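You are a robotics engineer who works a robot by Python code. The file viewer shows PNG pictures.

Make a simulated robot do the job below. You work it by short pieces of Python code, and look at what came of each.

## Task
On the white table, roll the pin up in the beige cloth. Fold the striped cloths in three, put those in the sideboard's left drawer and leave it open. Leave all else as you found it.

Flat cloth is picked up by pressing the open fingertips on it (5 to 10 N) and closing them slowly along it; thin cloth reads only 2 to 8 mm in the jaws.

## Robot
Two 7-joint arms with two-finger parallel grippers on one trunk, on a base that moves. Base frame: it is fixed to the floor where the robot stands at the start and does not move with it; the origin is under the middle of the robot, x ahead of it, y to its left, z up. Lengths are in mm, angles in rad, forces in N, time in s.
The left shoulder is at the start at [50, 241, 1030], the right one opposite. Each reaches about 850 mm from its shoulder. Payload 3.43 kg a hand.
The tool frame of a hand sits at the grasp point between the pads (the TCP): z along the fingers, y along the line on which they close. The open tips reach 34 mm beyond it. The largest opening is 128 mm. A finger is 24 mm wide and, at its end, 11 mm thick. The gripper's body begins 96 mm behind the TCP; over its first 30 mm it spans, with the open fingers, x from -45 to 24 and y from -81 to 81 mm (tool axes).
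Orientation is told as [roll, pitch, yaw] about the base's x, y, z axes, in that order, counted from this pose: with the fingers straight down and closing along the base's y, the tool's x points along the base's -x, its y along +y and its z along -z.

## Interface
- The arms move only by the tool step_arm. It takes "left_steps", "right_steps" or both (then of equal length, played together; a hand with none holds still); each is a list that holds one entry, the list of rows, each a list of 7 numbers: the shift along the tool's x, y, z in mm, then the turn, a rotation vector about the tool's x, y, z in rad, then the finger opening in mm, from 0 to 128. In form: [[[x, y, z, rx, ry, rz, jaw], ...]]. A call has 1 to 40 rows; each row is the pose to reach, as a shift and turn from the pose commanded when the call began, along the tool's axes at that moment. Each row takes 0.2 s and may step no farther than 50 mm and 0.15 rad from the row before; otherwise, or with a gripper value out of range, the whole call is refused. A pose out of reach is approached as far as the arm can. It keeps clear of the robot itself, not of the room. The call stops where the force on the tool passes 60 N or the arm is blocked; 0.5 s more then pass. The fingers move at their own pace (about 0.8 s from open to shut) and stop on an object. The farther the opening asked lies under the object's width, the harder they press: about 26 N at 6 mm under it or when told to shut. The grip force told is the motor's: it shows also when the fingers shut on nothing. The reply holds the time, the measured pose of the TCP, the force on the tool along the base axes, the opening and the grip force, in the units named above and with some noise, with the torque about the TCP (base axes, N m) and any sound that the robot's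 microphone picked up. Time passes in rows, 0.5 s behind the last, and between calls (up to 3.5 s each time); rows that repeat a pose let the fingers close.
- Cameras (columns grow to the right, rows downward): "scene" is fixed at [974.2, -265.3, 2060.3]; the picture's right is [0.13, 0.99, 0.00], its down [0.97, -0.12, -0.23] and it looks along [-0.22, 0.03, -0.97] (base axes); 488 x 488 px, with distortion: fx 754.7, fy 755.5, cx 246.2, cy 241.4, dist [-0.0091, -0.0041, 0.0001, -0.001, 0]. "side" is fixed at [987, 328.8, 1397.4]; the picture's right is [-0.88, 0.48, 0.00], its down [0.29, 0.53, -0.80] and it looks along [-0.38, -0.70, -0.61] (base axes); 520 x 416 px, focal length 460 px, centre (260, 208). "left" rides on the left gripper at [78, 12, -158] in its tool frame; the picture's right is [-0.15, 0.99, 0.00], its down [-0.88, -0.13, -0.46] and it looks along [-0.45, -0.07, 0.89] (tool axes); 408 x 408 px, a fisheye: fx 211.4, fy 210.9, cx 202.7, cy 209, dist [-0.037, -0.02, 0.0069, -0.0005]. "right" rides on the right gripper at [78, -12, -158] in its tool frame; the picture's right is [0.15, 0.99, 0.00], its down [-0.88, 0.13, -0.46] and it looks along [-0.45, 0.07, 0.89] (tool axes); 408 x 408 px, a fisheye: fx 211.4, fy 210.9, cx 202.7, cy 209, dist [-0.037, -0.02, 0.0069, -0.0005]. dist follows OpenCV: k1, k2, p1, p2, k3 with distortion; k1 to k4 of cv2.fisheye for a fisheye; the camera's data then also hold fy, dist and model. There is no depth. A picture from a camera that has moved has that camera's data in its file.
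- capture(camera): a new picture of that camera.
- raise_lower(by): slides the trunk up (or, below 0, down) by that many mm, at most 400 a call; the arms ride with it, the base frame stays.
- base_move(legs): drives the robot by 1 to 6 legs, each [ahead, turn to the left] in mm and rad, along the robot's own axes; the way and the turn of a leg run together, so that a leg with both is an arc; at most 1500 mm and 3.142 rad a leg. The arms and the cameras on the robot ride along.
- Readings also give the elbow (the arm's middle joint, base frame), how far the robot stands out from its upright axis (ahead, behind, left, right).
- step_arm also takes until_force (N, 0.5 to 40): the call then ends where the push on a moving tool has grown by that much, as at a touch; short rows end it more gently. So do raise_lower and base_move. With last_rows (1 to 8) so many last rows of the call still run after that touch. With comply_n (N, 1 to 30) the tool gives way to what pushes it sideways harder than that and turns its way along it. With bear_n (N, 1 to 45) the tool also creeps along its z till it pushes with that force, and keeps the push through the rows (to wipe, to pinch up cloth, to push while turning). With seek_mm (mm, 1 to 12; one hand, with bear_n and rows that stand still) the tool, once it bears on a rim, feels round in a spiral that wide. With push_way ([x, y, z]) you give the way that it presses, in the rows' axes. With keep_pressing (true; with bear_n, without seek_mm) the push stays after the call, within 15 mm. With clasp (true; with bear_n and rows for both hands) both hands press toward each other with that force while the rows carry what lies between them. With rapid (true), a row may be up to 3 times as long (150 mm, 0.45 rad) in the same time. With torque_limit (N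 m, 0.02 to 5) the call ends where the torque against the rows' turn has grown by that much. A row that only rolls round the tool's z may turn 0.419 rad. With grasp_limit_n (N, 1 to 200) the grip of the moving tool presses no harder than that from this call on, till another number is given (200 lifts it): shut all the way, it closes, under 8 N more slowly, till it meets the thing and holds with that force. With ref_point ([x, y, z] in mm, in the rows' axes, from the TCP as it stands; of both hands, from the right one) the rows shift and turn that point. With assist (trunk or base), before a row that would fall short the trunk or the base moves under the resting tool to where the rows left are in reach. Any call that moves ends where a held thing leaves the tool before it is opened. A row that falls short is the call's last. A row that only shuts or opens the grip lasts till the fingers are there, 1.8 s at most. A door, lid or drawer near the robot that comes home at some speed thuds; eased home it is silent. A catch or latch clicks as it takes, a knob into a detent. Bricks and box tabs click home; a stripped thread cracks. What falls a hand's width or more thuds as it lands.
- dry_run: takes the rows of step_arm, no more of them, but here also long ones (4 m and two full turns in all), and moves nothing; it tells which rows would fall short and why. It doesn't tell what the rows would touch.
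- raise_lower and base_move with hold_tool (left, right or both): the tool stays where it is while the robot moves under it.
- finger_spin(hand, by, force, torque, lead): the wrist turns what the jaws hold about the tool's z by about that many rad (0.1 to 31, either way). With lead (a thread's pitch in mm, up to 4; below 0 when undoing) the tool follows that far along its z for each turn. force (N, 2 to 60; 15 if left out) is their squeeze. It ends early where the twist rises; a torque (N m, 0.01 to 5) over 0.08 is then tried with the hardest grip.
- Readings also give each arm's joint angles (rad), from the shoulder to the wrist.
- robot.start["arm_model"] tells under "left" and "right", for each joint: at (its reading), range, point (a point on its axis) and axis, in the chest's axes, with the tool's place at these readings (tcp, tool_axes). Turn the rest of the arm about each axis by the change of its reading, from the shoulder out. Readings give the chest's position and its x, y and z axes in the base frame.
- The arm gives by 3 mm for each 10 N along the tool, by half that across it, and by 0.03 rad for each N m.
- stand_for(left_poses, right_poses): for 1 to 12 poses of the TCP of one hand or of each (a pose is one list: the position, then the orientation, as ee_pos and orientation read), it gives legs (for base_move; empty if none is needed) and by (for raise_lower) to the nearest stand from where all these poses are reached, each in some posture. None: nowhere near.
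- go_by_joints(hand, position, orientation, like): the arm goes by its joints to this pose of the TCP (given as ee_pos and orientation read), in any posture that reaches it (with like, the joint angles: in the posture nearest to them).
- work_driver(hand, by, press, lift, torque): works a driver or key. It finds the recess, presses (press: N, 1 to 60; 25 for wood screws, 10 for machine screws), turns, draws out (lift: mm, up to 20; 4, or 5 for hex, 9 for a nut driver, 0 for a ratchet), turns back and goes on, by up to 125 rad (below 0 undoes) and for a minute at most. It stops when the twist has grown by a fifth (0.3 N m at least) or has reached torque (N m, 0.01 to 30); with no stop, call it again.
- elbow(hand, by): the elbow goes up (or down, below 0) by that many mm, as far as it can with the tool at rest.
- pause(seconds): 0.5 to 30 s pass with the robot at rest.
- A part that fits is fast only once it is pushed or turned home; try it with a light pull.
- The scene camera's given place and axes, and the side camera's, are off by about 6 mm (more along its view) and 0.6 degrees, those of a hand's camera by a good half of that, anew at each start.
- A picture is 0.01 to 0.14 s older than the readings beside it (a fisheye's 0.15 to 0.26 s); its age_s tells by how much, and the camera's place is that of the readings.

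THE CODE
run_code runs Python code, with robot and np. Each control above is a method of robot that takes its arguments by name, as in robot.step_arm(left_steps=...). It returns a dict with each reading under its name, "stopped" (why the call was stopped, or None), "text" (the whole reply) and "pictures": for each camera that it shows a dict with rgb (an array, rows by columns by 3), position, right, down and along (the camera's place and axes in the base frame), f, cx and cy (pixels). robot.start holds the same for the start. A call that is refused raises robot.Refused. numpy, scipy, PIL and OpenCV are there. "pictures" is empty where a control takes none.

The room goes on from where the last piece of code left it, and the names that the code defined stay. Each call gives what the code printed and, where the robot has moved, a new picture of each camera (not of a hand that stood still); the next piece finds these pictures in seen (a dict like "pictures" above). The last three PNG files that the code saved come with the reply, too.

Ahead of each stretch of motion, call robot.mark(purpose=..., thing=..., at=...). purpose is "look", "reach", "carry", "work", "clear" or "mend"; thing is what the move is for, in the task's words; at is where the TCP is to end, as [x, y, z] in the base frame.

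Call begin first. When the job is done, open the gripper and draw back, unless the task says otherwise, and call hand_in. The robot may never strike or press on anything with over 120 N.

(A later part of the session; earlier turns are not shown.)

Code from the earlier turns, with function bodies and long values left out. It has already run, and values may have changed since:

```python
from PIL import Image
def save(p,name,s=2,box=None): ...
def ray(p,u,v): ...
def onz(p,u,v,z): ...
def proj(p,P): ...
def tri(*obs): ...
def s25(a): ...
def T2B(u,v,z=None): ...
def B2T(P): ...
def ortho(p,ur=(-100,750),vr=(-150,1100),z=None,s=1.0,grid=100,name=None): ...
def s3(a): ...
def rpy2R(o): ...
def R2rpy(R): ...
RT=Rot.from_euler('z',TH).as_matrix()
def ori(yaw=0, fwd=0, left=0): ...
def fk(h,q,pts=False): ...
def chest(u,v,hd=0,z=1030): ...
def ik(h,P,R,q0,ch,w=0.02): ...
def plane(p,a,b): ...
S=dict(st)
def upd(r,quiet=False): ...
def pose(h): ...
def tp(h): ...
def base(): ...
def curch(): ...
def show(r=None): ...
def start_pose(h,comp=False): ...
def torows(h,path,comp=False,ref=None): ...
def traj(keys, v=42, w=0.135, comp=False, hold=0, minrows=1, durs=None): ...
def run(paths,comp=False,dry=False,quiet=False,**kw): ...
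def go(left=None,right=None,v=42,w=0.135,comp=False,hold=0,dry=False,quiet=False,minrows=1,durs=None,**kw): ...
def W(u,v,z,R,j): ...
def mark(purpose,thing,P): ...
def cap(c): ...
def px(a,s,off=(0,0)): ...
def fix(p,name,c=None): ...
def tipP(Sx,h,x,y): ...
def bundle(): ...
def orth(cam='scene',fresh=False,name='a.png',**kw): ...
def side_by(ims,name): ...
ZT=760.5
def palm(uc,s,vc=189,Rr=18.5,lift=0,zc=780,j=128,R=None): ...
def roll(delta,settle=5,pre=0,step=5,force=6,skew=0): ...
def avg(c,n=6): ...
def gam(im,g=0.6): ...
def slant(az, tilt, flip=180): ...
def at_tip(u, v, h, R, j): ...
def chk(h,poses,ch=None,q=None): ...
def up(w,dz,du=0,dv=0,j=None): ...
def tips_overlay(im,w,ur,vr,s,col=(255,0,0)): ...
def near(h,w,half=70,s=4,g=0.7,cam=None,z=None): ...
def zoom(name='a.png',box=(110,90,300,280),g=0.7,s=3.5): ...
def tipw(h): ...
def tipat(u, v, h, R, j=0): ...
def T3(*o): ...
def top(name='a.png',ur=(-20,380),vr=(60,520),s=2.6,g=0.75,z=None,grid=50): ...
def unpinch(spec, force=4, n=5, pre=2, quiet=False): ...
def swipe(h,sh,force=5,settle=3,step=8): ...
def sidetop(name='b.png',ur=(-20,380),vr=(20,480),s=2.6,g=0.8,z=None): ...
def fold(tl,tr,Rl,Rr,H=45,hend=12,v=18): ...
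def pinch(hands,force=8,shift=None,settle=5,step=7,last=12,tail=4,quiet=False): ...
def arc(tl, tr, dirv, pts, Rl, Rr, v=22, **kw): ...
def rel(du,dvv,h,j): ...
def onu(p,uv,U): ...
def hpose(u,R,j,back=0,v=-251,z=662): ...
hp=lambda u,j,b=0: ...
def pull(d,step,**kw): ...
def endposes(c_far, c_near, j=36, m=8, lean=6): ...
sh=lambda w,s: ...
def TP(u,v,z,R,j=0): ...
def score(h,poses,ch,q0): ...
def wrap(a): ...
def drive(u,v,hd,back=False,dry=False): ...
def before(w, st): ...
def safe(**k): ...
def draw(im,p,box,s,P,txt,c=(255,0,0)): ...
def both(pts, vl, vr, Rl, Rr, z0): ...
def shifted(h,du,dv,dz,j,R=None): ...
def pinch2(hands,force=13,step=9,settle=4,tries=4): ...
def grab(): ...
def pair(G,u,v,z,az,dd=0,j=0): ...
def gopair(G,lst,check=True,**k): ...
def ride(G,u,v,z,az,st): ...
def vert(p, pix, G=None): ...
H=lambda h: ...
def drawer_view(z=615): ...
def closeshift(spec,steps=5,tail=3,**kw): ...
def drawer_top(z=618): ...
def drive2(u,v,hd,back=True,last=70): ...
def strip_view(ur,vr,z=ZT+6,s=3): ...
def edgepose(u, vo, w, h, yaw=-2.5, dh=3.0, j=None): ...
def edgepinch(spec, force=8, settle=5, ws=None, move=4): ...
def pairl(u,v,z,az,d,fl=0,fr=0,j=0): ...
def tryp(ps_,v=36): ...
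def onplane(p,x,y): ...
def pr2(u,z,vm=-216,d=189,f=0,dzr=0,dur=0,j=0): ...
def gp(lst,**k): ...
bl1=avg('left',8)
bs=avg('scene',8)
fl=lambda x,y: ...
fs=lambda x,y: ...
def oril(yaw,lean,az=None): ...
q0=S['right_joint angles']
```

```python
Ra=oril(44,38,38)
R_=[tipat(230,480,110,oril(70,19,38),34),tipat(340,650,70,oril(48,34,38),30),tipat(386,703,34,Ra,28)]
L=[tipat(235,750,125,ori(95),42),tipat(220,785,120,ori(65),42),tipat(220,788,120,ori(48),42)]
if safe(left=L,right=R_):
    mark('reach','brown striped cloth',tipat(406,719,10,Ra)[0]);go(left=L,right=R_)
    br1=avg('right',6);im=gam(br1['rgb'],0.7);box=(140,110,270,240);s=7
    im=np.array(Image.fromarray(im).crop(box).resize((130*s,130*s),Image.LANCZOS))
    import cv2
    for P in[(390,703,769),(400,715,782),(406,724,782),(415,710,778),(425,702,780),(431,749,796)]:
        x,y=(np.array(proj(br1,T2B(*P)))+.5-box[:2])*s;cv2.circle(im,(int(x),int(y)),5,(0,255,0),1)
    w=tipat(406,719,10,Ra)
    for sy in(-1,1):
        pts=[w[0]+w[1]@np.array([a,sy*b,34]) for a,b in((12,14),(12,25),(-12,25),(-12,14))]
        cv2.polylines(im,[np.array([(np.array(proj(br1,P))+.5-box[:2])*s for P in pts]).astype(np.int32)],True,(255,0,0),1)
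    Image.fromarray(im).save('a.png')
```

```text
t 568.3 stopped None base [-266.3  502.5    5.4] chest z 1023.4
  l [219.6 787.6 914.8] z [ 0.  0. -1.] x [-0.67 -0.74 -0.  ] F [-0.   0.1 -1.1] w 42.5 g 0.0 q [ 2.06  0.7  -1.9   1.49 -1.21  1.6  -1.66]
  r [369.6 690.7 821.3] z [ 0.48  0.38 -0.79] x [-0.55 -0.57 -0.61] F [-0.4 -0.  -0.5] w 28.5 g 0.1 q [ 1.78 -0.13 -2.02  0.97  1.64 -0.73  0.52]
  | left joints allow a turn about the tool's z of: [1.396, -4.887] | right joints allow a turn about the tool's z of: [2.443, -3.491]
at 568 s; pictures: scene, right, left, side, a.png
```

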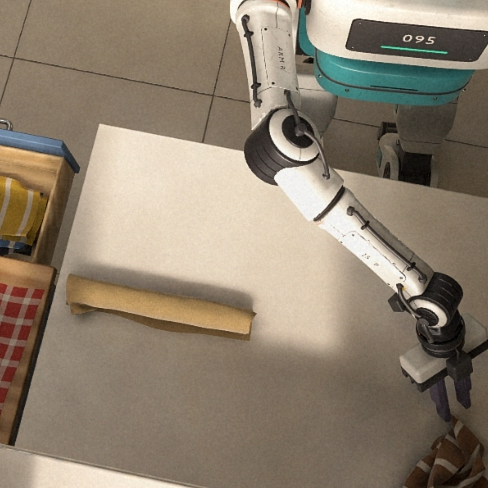

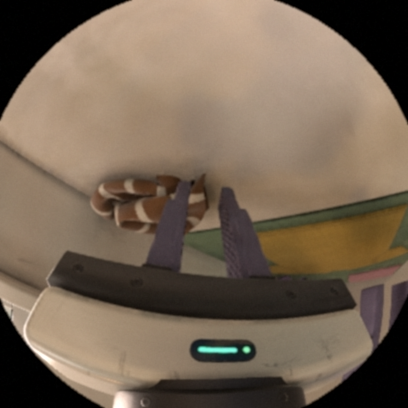

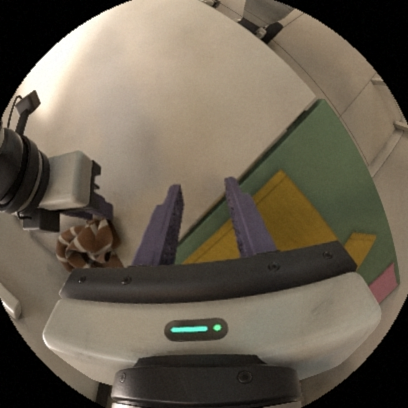

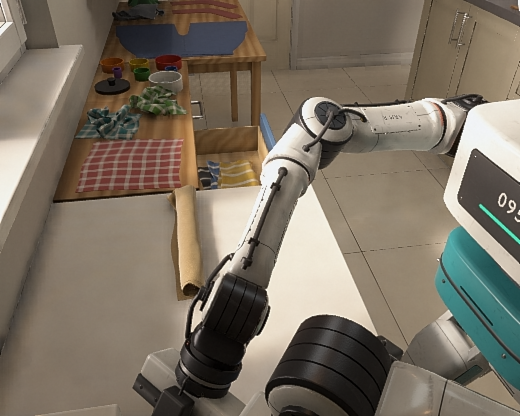

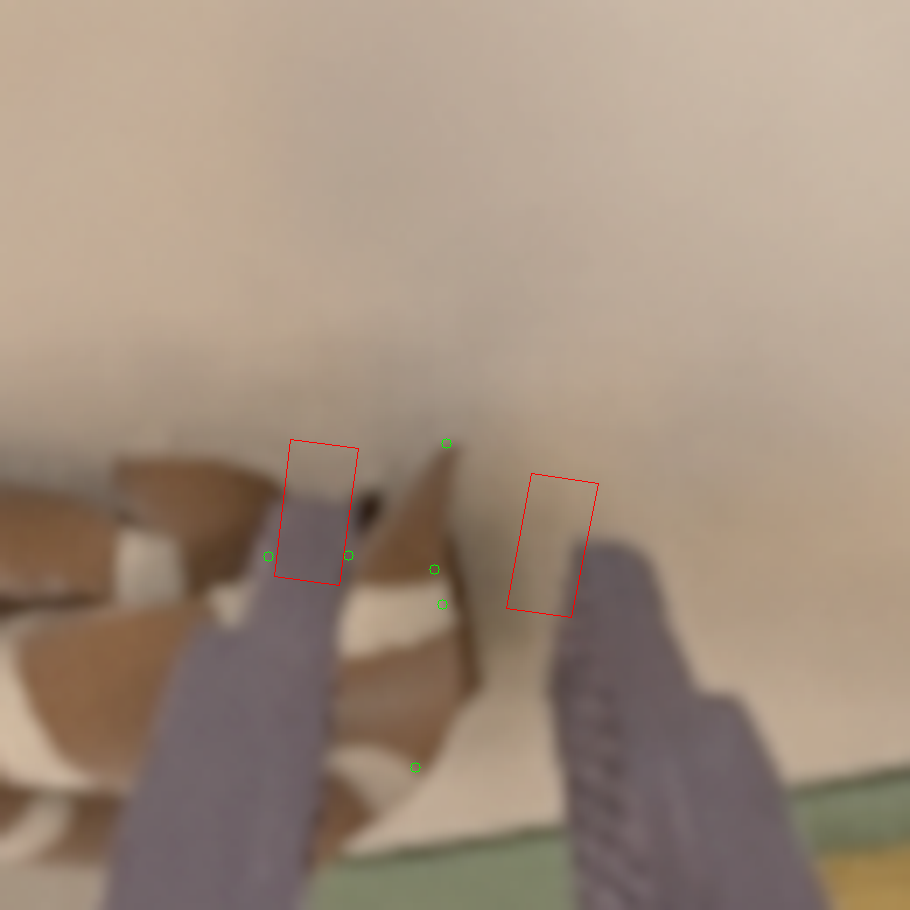

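```python
w=tipat(407,723,10.5,Ra,28)
if safe(right=[w],v=14):
    go(right=[w],v=14,quiet=True)
    closeshift({'right':(0,0)},steps=3,tail=3)
    im=gam(avg('right',5)['rgb'],0.7);a=np.array(Image.fromarray(im).crop((140,120,270,250)).resize((650,650),Image.LANCZOS))
    im=gam(avg('scene',5)['rgb'],0.7);b=np.array(Image.fromarray(im).crop((398,388,488,478)).resize((650,650),Image.LANCZOS));side_by([a,b],'a.png')
```

```text
t 572.4 stopped None base [-266.3  502.5    5.4] chest z 1023.3
  l [219.7 787.9 914.6] z [ 0.  0. -1.] x [-0.67 -0.74 -0.  ] F [-0.1  0.2 -1.1] w 42.5 g 0.1 q [ 2.06  0.7  -1.9   1.49 -1.21  1.6  -1.66]
  r [390.4 709.5 797.9] z [ 0.48  0.38 -0.79] x [-0.56 -0.56 -0.61] F [ 0.3 -0.8 -1.3] w 2.2 g 25.5 q [ 1.65 -0.24 -1.98  0.7   1.68 -0.74  0.35]
  | right joints allow a turn about the tool's z of: [2.618, -3.316]
at 572 s; pictures: scene, right, side, a.png
```

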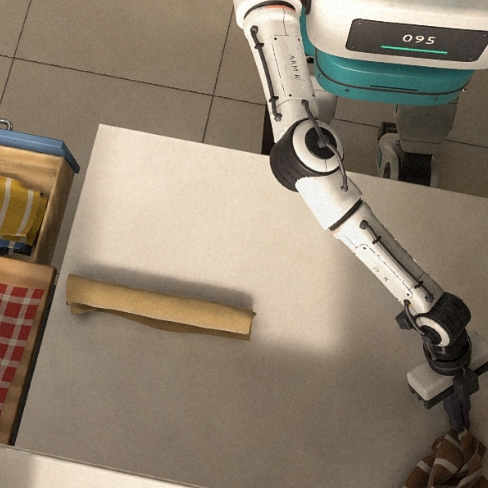

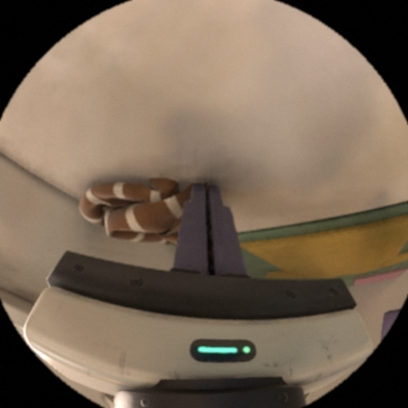

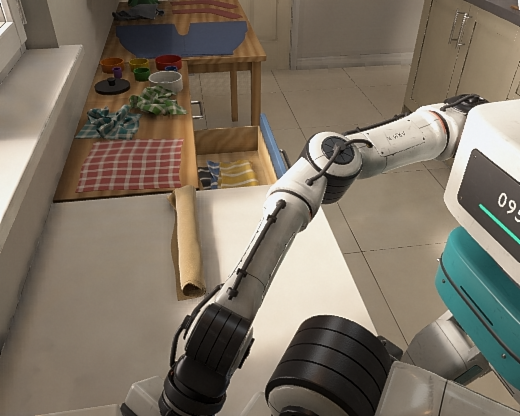

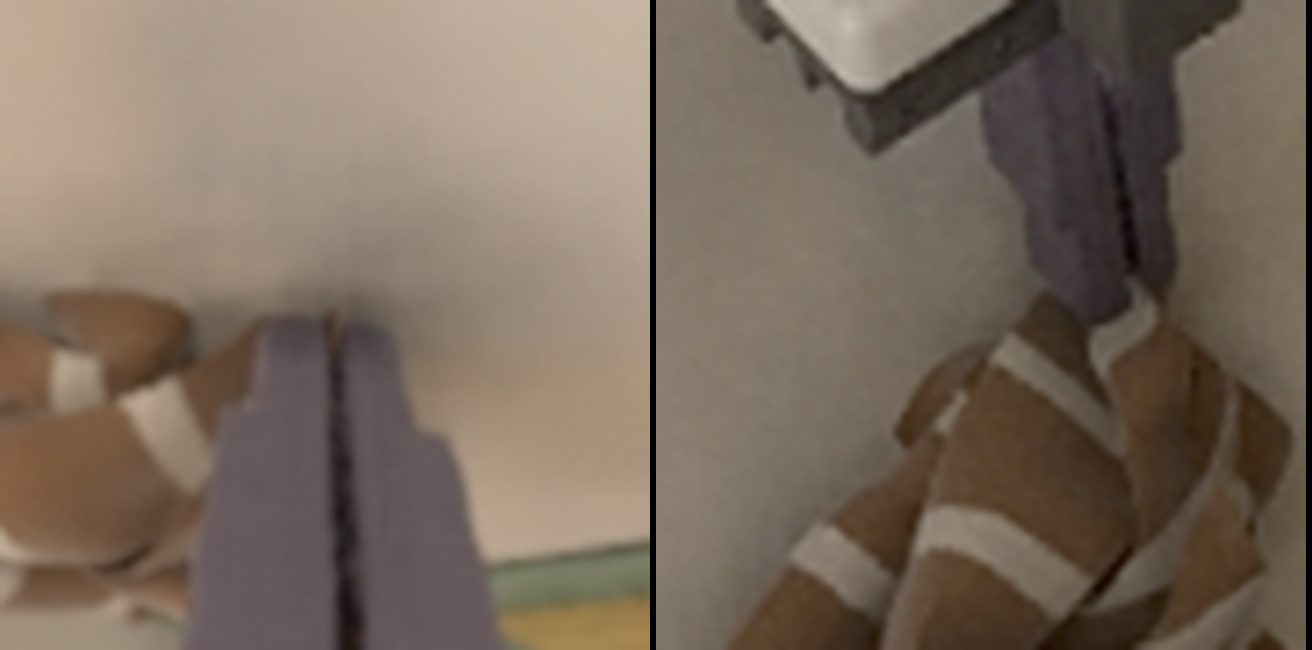

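```python
R_=[tipat(388,704,28,oril(44,37,38)),tipat(300,622,45,oril(44,28,40)),tipat(215,540,45,oril(44,18,42)),tipat(150,480,42,oril(44,10,44))]
if safe(right=R_,v=26):
    mark('carry','brown striped cloth',R_[-1][0]);go(right=R_,v=26)
    top('a.png',ur=(100,540),vr=(400,780),s=2.3,g=0.6,grid=50)
    q=avg('left',5);q['rgb']=gam(q['rgb'],0.7);ortho(q,ur=(100,540),vr=(400,780),s=2.3,grid=50,z=ZT+5,name='b.png')
```

```text
t 575.9 stopped None base [-266.3  502.5    5.4] chest z 1024.0
  l [219.7 787.9 914.5] z [ 0.  0. -1.] x [-0.67 -0.74 -0.  ] F [ 0.2  0.4 -1.2] w 42.5 g 0.0 q [ 2.06  0.7  -1.9   1.5  -1.21  1.6  -1.66]
  r [145.8 475.8 834.4] z [ 0.13  0.12 -0.98] x [-0.71 -0.68 -0.18] F [1.4 1.4 0.1] w 1.9 g 26.0 q [ 2.17  0.45 -2.08  2.02  1.85 -1.03  0.73]
  | right joints allow a turn about the tool's z of: [2.618, -3.665]
at 576 s; pictures: scene, right, side, a.png, b.png
```

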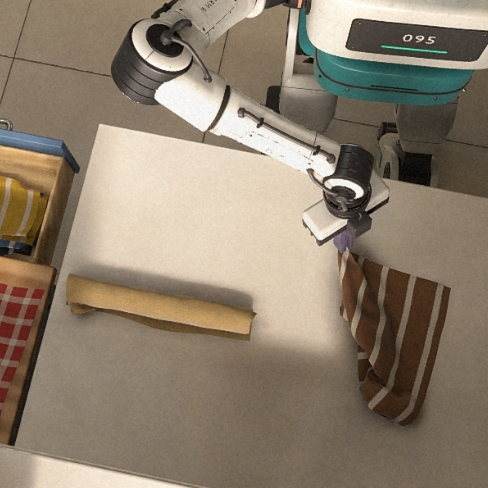

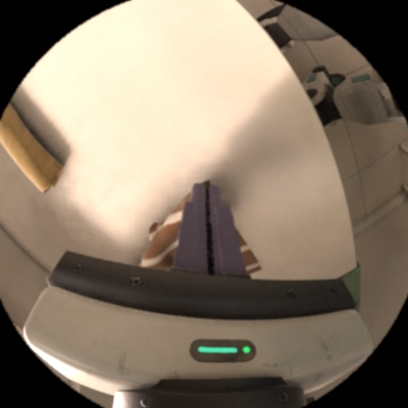

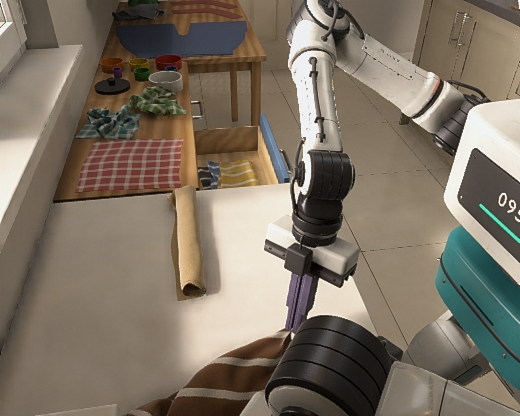

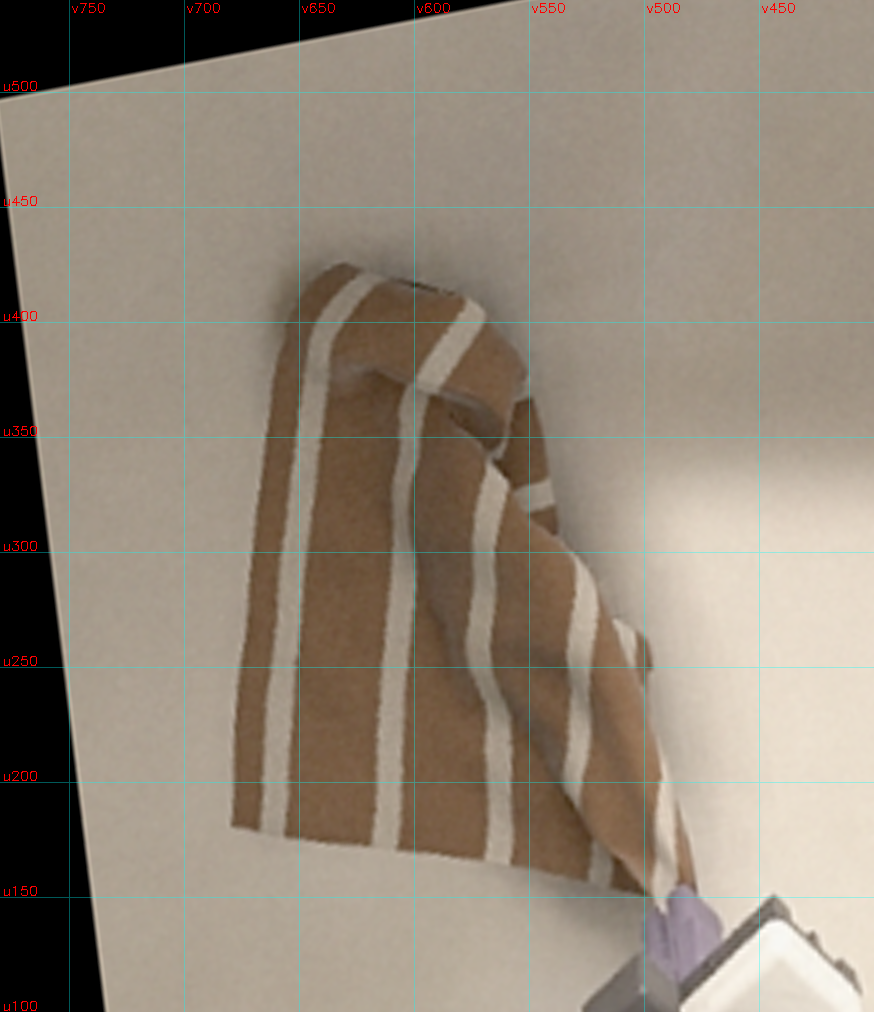

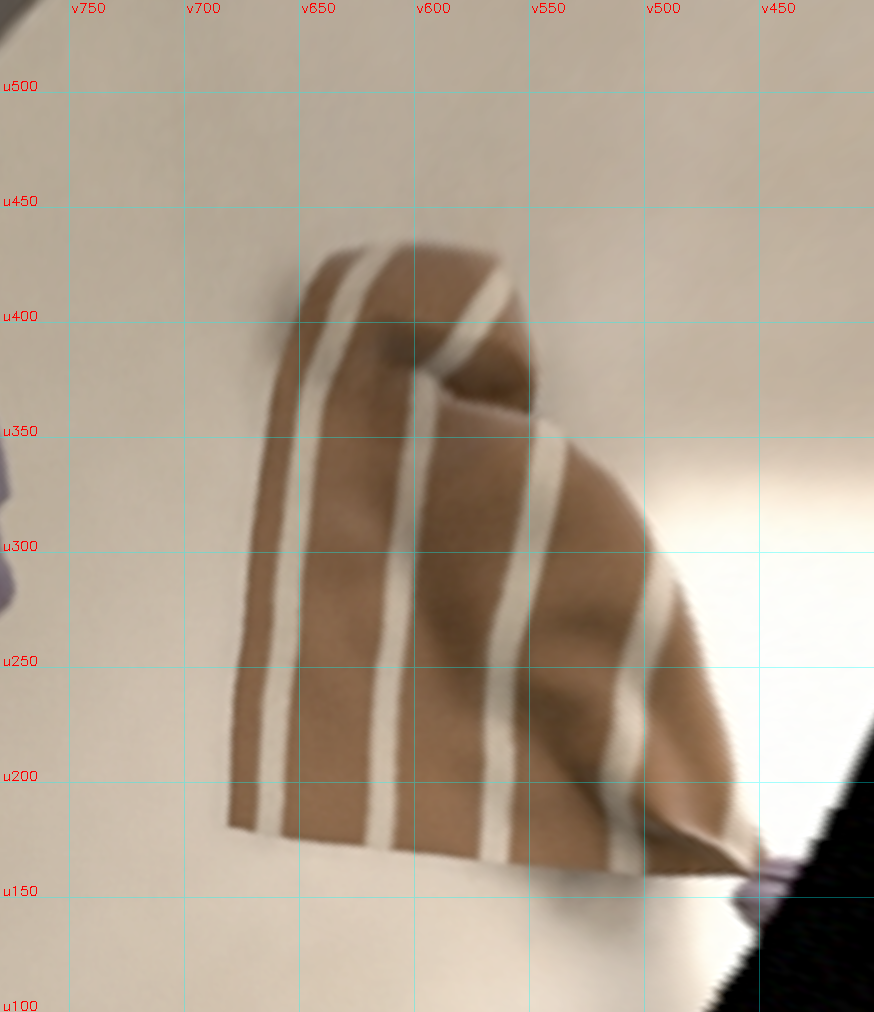

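```python
Rb=ori(86)
L=[tipat(214,720,80,ori(66),42),tipat(212,664,28,ori(84),42),tipat(212,659.5,7,Rb,42)]
R_=[tipat(153,477,42,oril(60,6,44)),tipat(158,474,40,oril(78,2,44)),tipat(160,472,38,Rb)]
if safe(left=L,right=R_,v=30):
    mark('reach','brown striped cloth',L[-1][0]);go(left=L,right=R_,v=30)
    side_by([near('left',L[-1],half=60,s=5)],'a.png')
```

```text
t 577.9 stopped None base [-266.3  502.5    5.4] chest z 1022.9
  l [212.  659.8 800.8] z [-0. -0. -1.] x [-0.07 -1.    0.  ] F [-0.1  0.7  1. ] w 42.5 g 0.0 q [ 1.91  0.43 -2.    1.58 -1.25  1.3  -0.69]
  r [161.1 471.9 833.4] z [-0.  0. -1.] x [-0.07 -1.   -0.  ] F [-1.  -0.9 -0.1] w 1.9 g 26.0 q [ 2.05  0.39 -1.99  1.8   1.97 -1.27 -0.15]
  | left joints allow a turn about the tool's z of: [2.269, -3.84] | right joints allow a turn about the tool's z of: [3.491, -2.793]
at 578 s; pictures: scene, right, left, side, a.png
```

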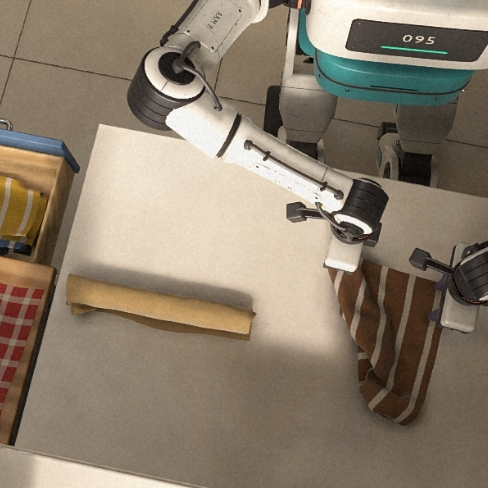

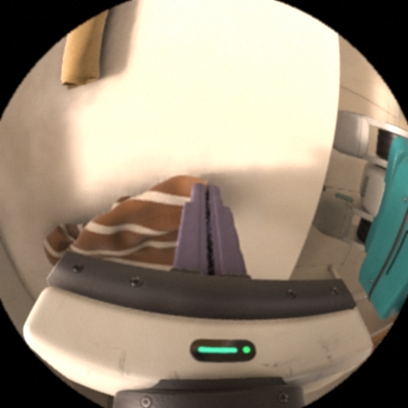

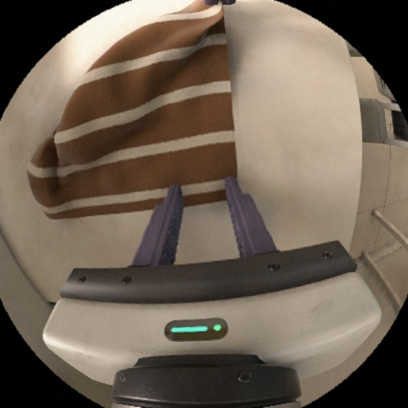

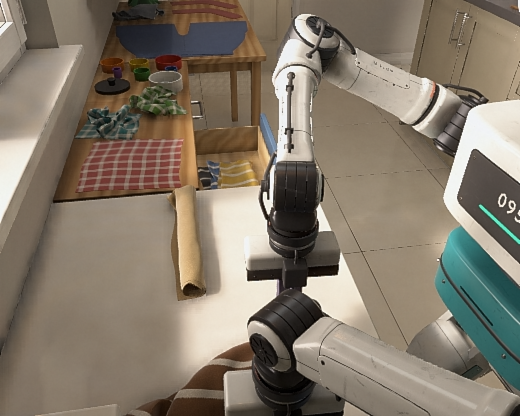

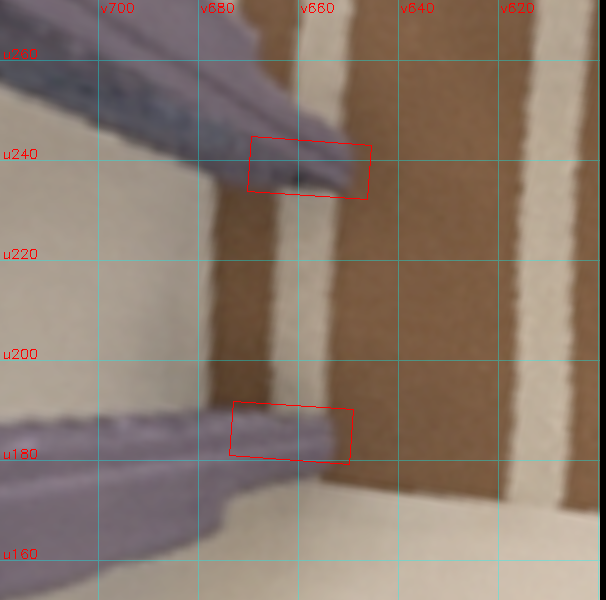

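```python
pinch2(['left'],force=10,step=8,settle=4)
zoom('b.png',box=(90,0,320,280),g=0.7,s=2.8)
def rel_dry(lst,du=0,v=42):
    # dry run as if the base stood du farther forward
    sh=lambda w:(w[0]-RT@np.array([du,0,0]),w[1],w[2])
    return robot.dry_run(left_steps=[torows('left',[sh(p[0]) for p in lst],False)],right_steps=[torows('right',[sh(p[1]) for p in lst],False)])['text'][:330]
def pb(u,h,f=0,vm=545,d=200,j=0,dhr=0,dur=0):
    R=ori(90,f);return tipat(u,vm+d/2,h,R,j),tipat(u+dur,vm-d/2,h+dhr,R,j)
for ub in(-380,-410,-440):
    du=ub-base()[0]
    print(ub,'hang',rel_dry([pb(250,150,20),pb(300,290,38,dhr=30)],du))
    print(ub,'pinch',rel_dry([pb(195,5,0,d=190,j=50)],du))
    print(ub,'lean',rel_dry([pb(60,40,0,d=190),pb(3,3,0,d=190),pb(3,3,45,d=190)],du))
```

```text
t 586.7 stopped None base [-266.3  502.5    5.4] chest z 1022.9
  l [212.3 659.1 795.7] z [ 0.  0. -1.] x [-0.06 -1.   -0.  ] F [1.9 0.1 9.2] w 3.0 g 6.9 q [ 1.9   0.42 -2.    1.58 -1.26  1.29 -0.68]
  r [160.2 471.6 832.8] z [-0.  0. -1.] x [-0.07 -1.   -0.  ] F [-0.5  0.  -0.3] w 1.9 g 26.3 q [ 2.05  0.39 -1.99  1.8   1.97 -1.27 -0.15]
-380 hang every row is in reach
-380 pinch every row is in reach
-380 lean left hand would fall short: row 3 (row 3: joint 4 at its end (1 is at the shoulder); short by 6.0 mm and 0.14 rad; the last pose is in reach with the trunk moved by 50.0 mm; with assist the robot looks for a place from which the rows are in reach)
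-410 hang every row is in reach
-410 pinch every row is in reach
-410 lean every row is in reach
-440 hang every row is in reach
-440 pinch left hand would fall short: row 1 (row 1: the arm is stretched; short by 5.0 mm and 0.0 rad; no clear posture reaches the last pose from here; it does with the base 100.0 mm ahead and 0.0 to the left; it does with the tool turned by [-0.087, -0.244, 0.0] rad about the base axes; with assist the robot looks for a place from which
-440 lean every row is in reach
at 587 s; pictures: scene, left, side, b.png
```

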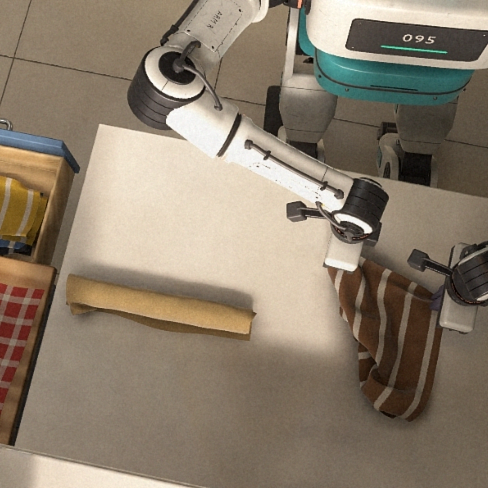

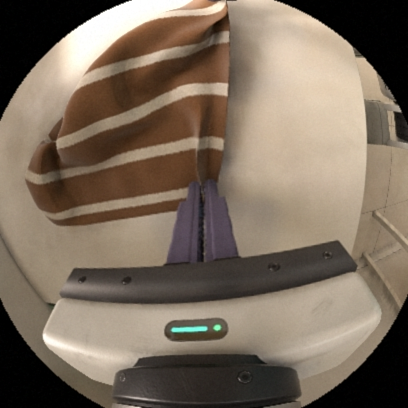

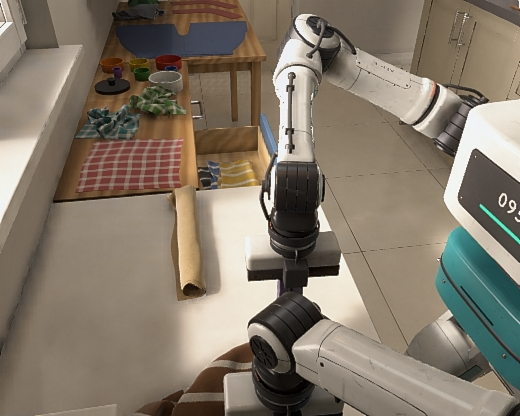

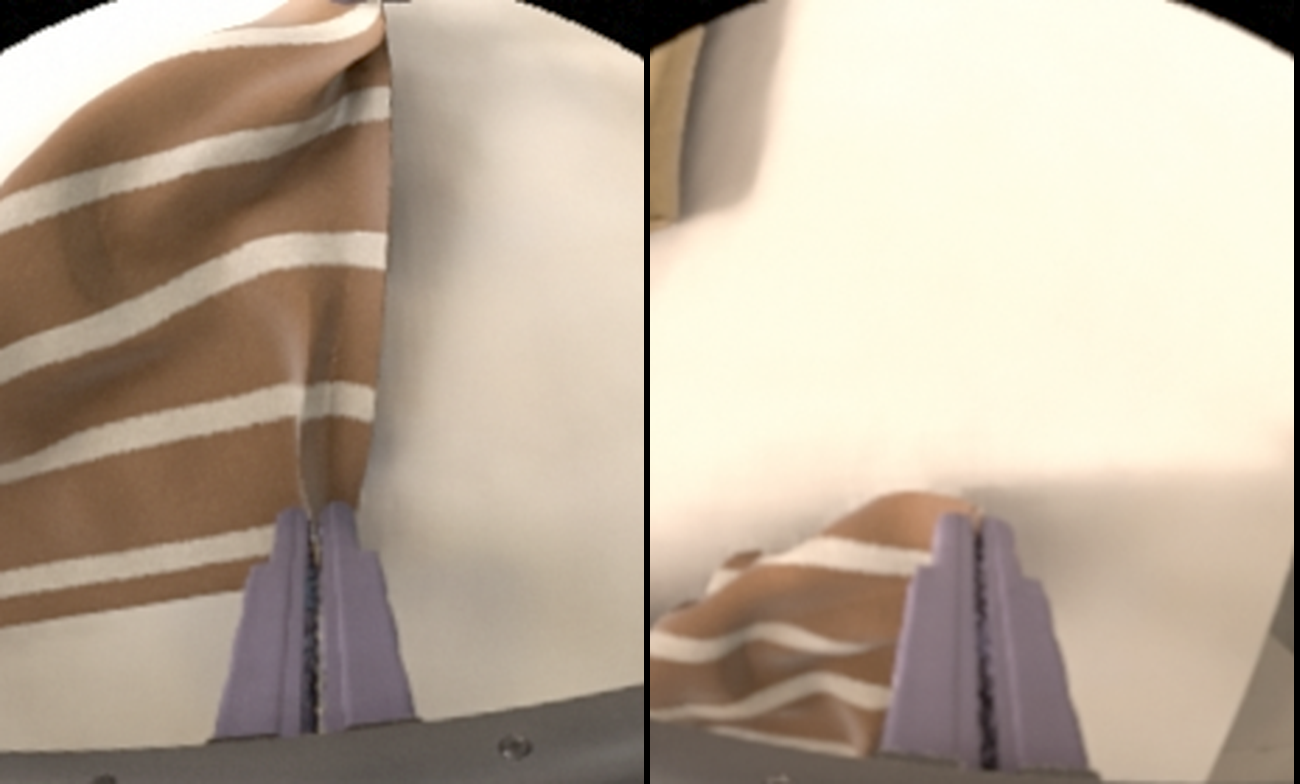

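```python
A=[(tipat(214,657,40,ori(85,2)),tipat(180,468,70,ori(85,2))),pb(240,140,14,vm=555,d=194,dhr=28,dur=-12),pb(275,235,28,vm=548,d=196,dhr=30),pb(300,300,36,d=196,dhr=30)]
t=tryp(A,32);print(t)
if 'short' not in t:
    mark('work','brown striped cloth',A[-1][1][0]);gp(A,v=32)
    ps=avg('side',5); Image.fromarray(gam(ps['rgb'],0.7)).crop((100,100,400,416)).resize((900,948),Image.LANCZOS).save('c.png')
    zoom('b.png',box=(90,0,320,280),g=0.7,s=2.8)
```

```text
every row is in reach
t 589.5 stopped None base [-266.3  502.5    5.4] chest z 1024.4
  l [ 281.5  644.4 1082.4] z [ 0.58 -0.01 -0.81] x [-0.01 -1.    0.  ] F [ 0.1 -0.9 -2.7] w 3.0 g 6.7 q [ 2.34  0.44 -1.82  1.54 -1.4   1.34 -0.58]
  r [ 280.4  447.4 1118. ] z [ 0.59  0.   -0.81] x [ 0. -1.  0.] F [-1.6 -0.2 -1.3] w 1.9 g 25.5 q [ 2.46  0.39 -1.86  1.5   1.8  -1.45 -0.45]
  | left joints allow a turn about the tool's z of: [2.443, -3.665] | right joints allow a turn about the tool's z of: [3.665, -2.443]
at 591 s; pictures: scene, right, left, side, c.png, b.png
```

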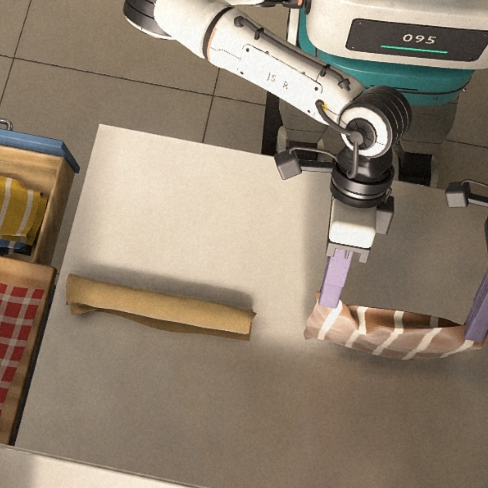

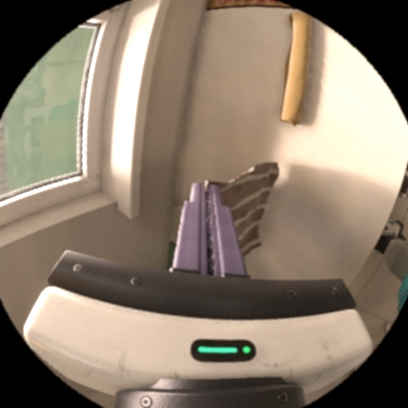

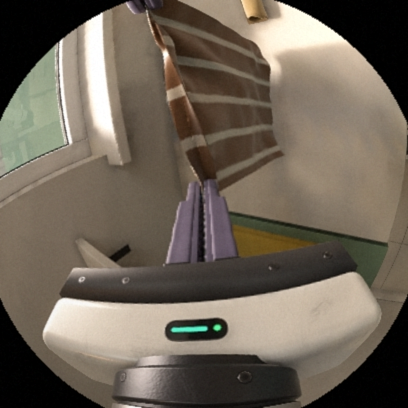

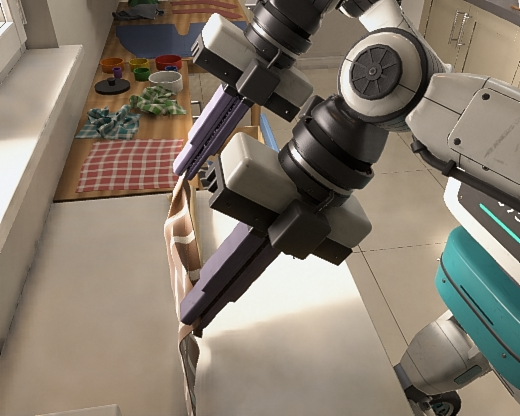

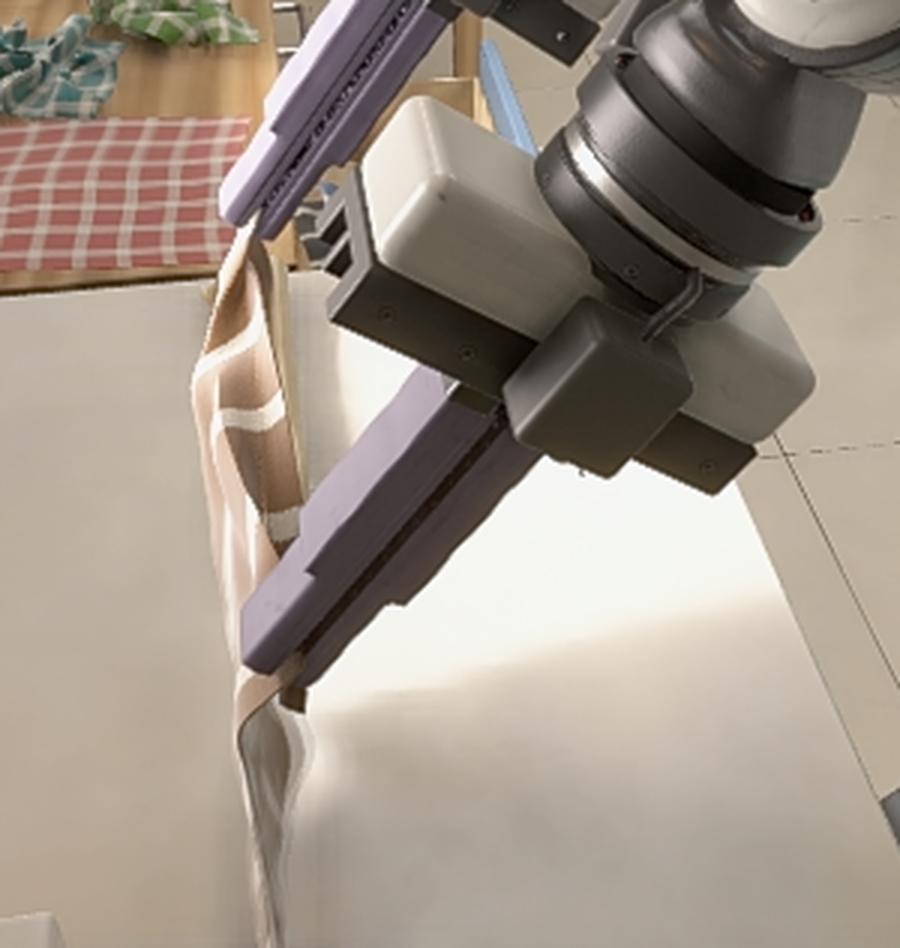

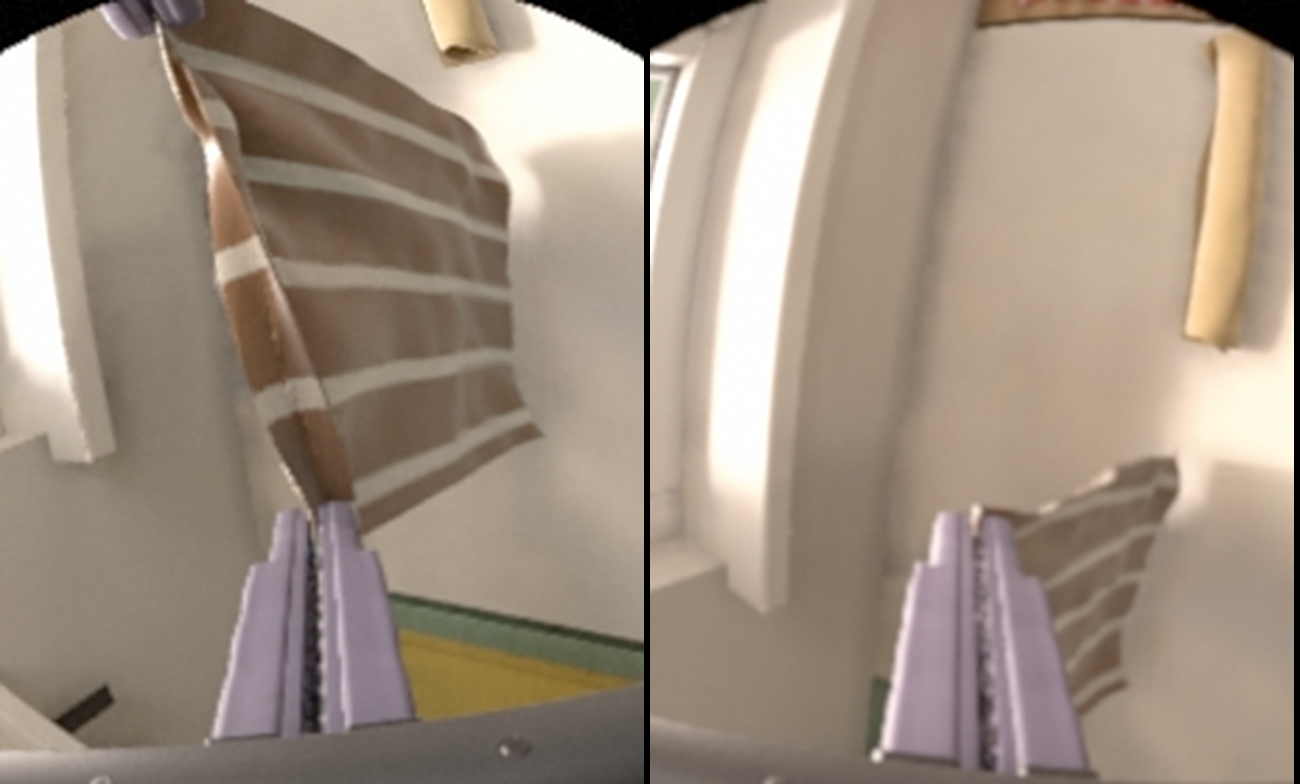

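```python
pl=avg('left',5);pr=avg('right',5);f=lambda x,y:px((x,y),2.8,(90,0))
for a,b in[((543,434),(478,682)),((510,185),(527,480)),((470,120),(526,457)),((508,235),(516,530)),((513,357),(478,628))]: print(T3((pl,*f(*a)),(pr,*f(*b))))
mark('work','brown striped cloth',pose('right')[0])
upd(robot.base_move(legs=[[-145,0]],hold_tool='both'))
pl=avg('left',5);pr=avg('right',5)
side_by([np.array(Image.fromarray(gam(q['rgb'],0.7)).crop((180,20,310,260)).resize((520,960),Image.LANCZOS)) for q in(pl,pr)],'b.png')
```

```text
(array([296., 672., 774.]), [0.1, 0.1])
(array([307., 475., 764.]), [3.4, 3.4])
(array([296., 442., 847.]), [0.4, 0.4])
(array([306., 517., 777.]), [1.4, 1.4])
(array([310., 611., 790.]), [1.0, 1.0])
t 594.7 stopped None base [-405.1  489.9    5.2] chest z 1023.8
  l [ 284.   644.5 1081.7] z [ 0.58 -0.01 -0.81] x [-0.01 -1.    0.  ] F [-1.4 -0.8 -0.5] w 3.0 g 6.0 q [ 2.1   0.09 -1.8   0.68 -1.39  1.32 -1.08]
  r [ 283.   447.9 1117.2] z [ 0.59  0.   -0.81] x [ 0. -1. -0.] F [-1.1 -1.7  0. ] w 1.9 g 26.5 q [ 2.19  0.07 -1.85  0.68  1.74 -1.41 -0.9 ]
at 596 s; pictures: scene, side, b.png
```

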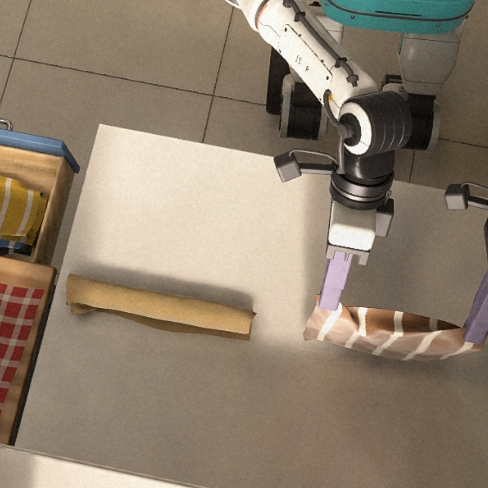

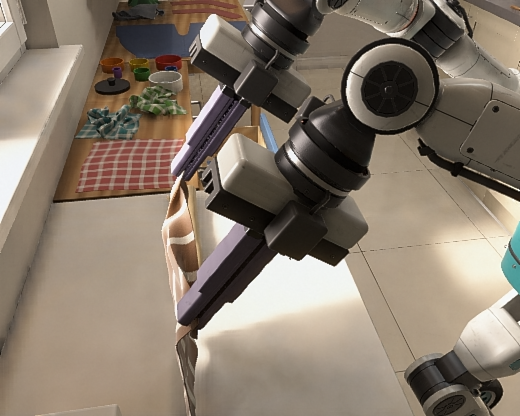

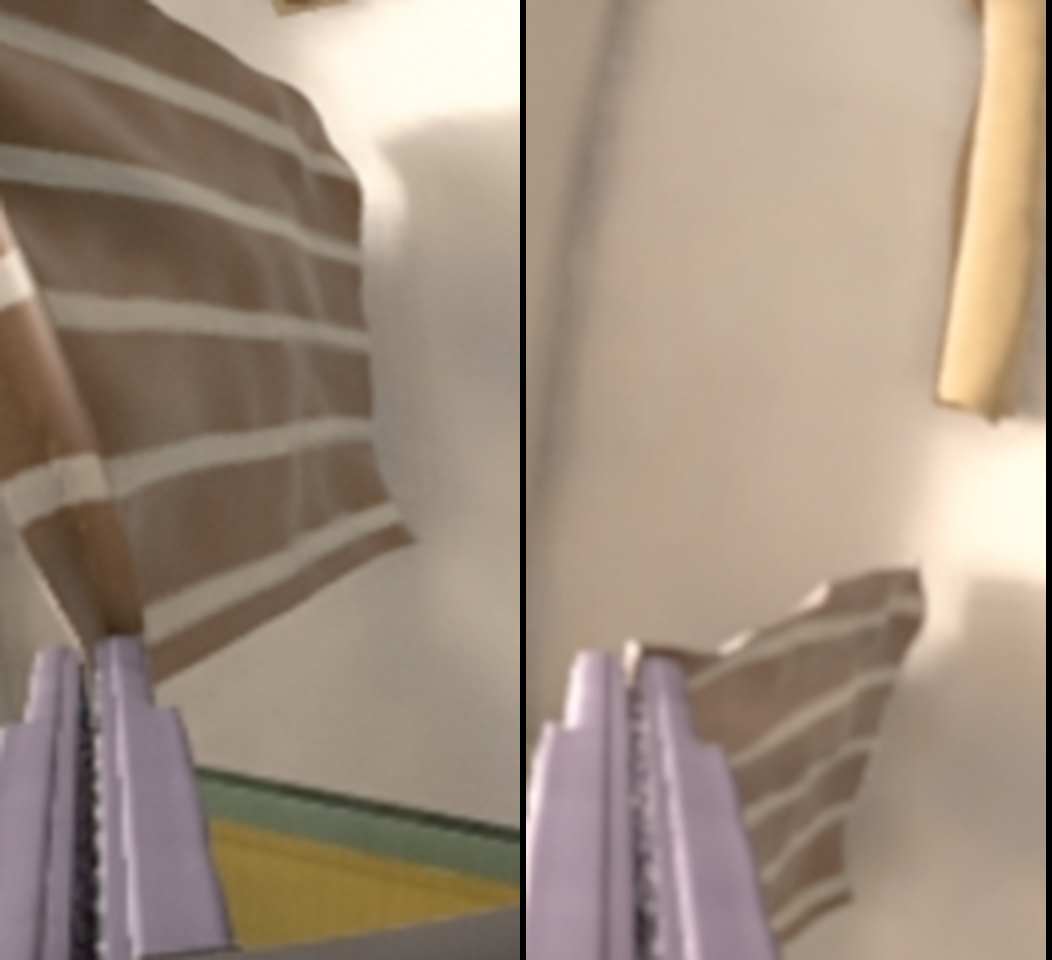

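```python
A=[pb(338,300,47,d=196,dhr=32),pb(320,279,45,d=196,dhr=32),pb(275,230,38,d=196,dhr=32,dur=-2),pb(200,155,26,d=196,dhr=26,dur=-10),pb(122,80,13,d=196,dhr=16,dur=-20),pb(66,28,4,d=196,dhr=6,dur=-31),pb(44,12,0,d=196,dhr=1,dur=-36)]
t=tryp(A,26);print(t)
if 'short' not in t:
    mark('work','brown striped cloth',A[-1][1][0]);gp(A,v=26,durs=[4])
    top('a.png',ur=(-60,380),vr=(380,710),s=2.3,g=0.6,grid=50)
    q=avg('left',5);q['rgb']=gam(q['rgb'],0.7);ortho(q,ur=(-60,380),vr=(380,710),s=2.3,grid=50,z=ZT+2,name='b.png')
```

```text
every row is in reach
t 600.4 stopped None base [-404.9  489.9    5.2] chest z 1023.7
  l [ 43.8 643.1 806.7] z [-0. -0. -1.] x [ 0. -1.  0.] F [2.  0.9 0.3] w 3.0 g 6.4 q [ 1.93  0.46 -1.98  1.7  -1.27  1.3  -0.54]
  r [  8.7 446.7 807.3] z [ 0.  0. -1.] x [ 0. -1.  0.] F [ 1.8 -0.3  1.5] w 1.9 g 26.2 q [ 1.98  0.44 -1.99  1.88  1.87 -1.25 -0.17]
  | left joints allow a turn about the tool's z of: [2.443, -3.84] | right joints allow a turn about the tool's z of: [3.491, -2.793]
at 600 s; pictures: scene, right, left, side, a.png, b.png
```

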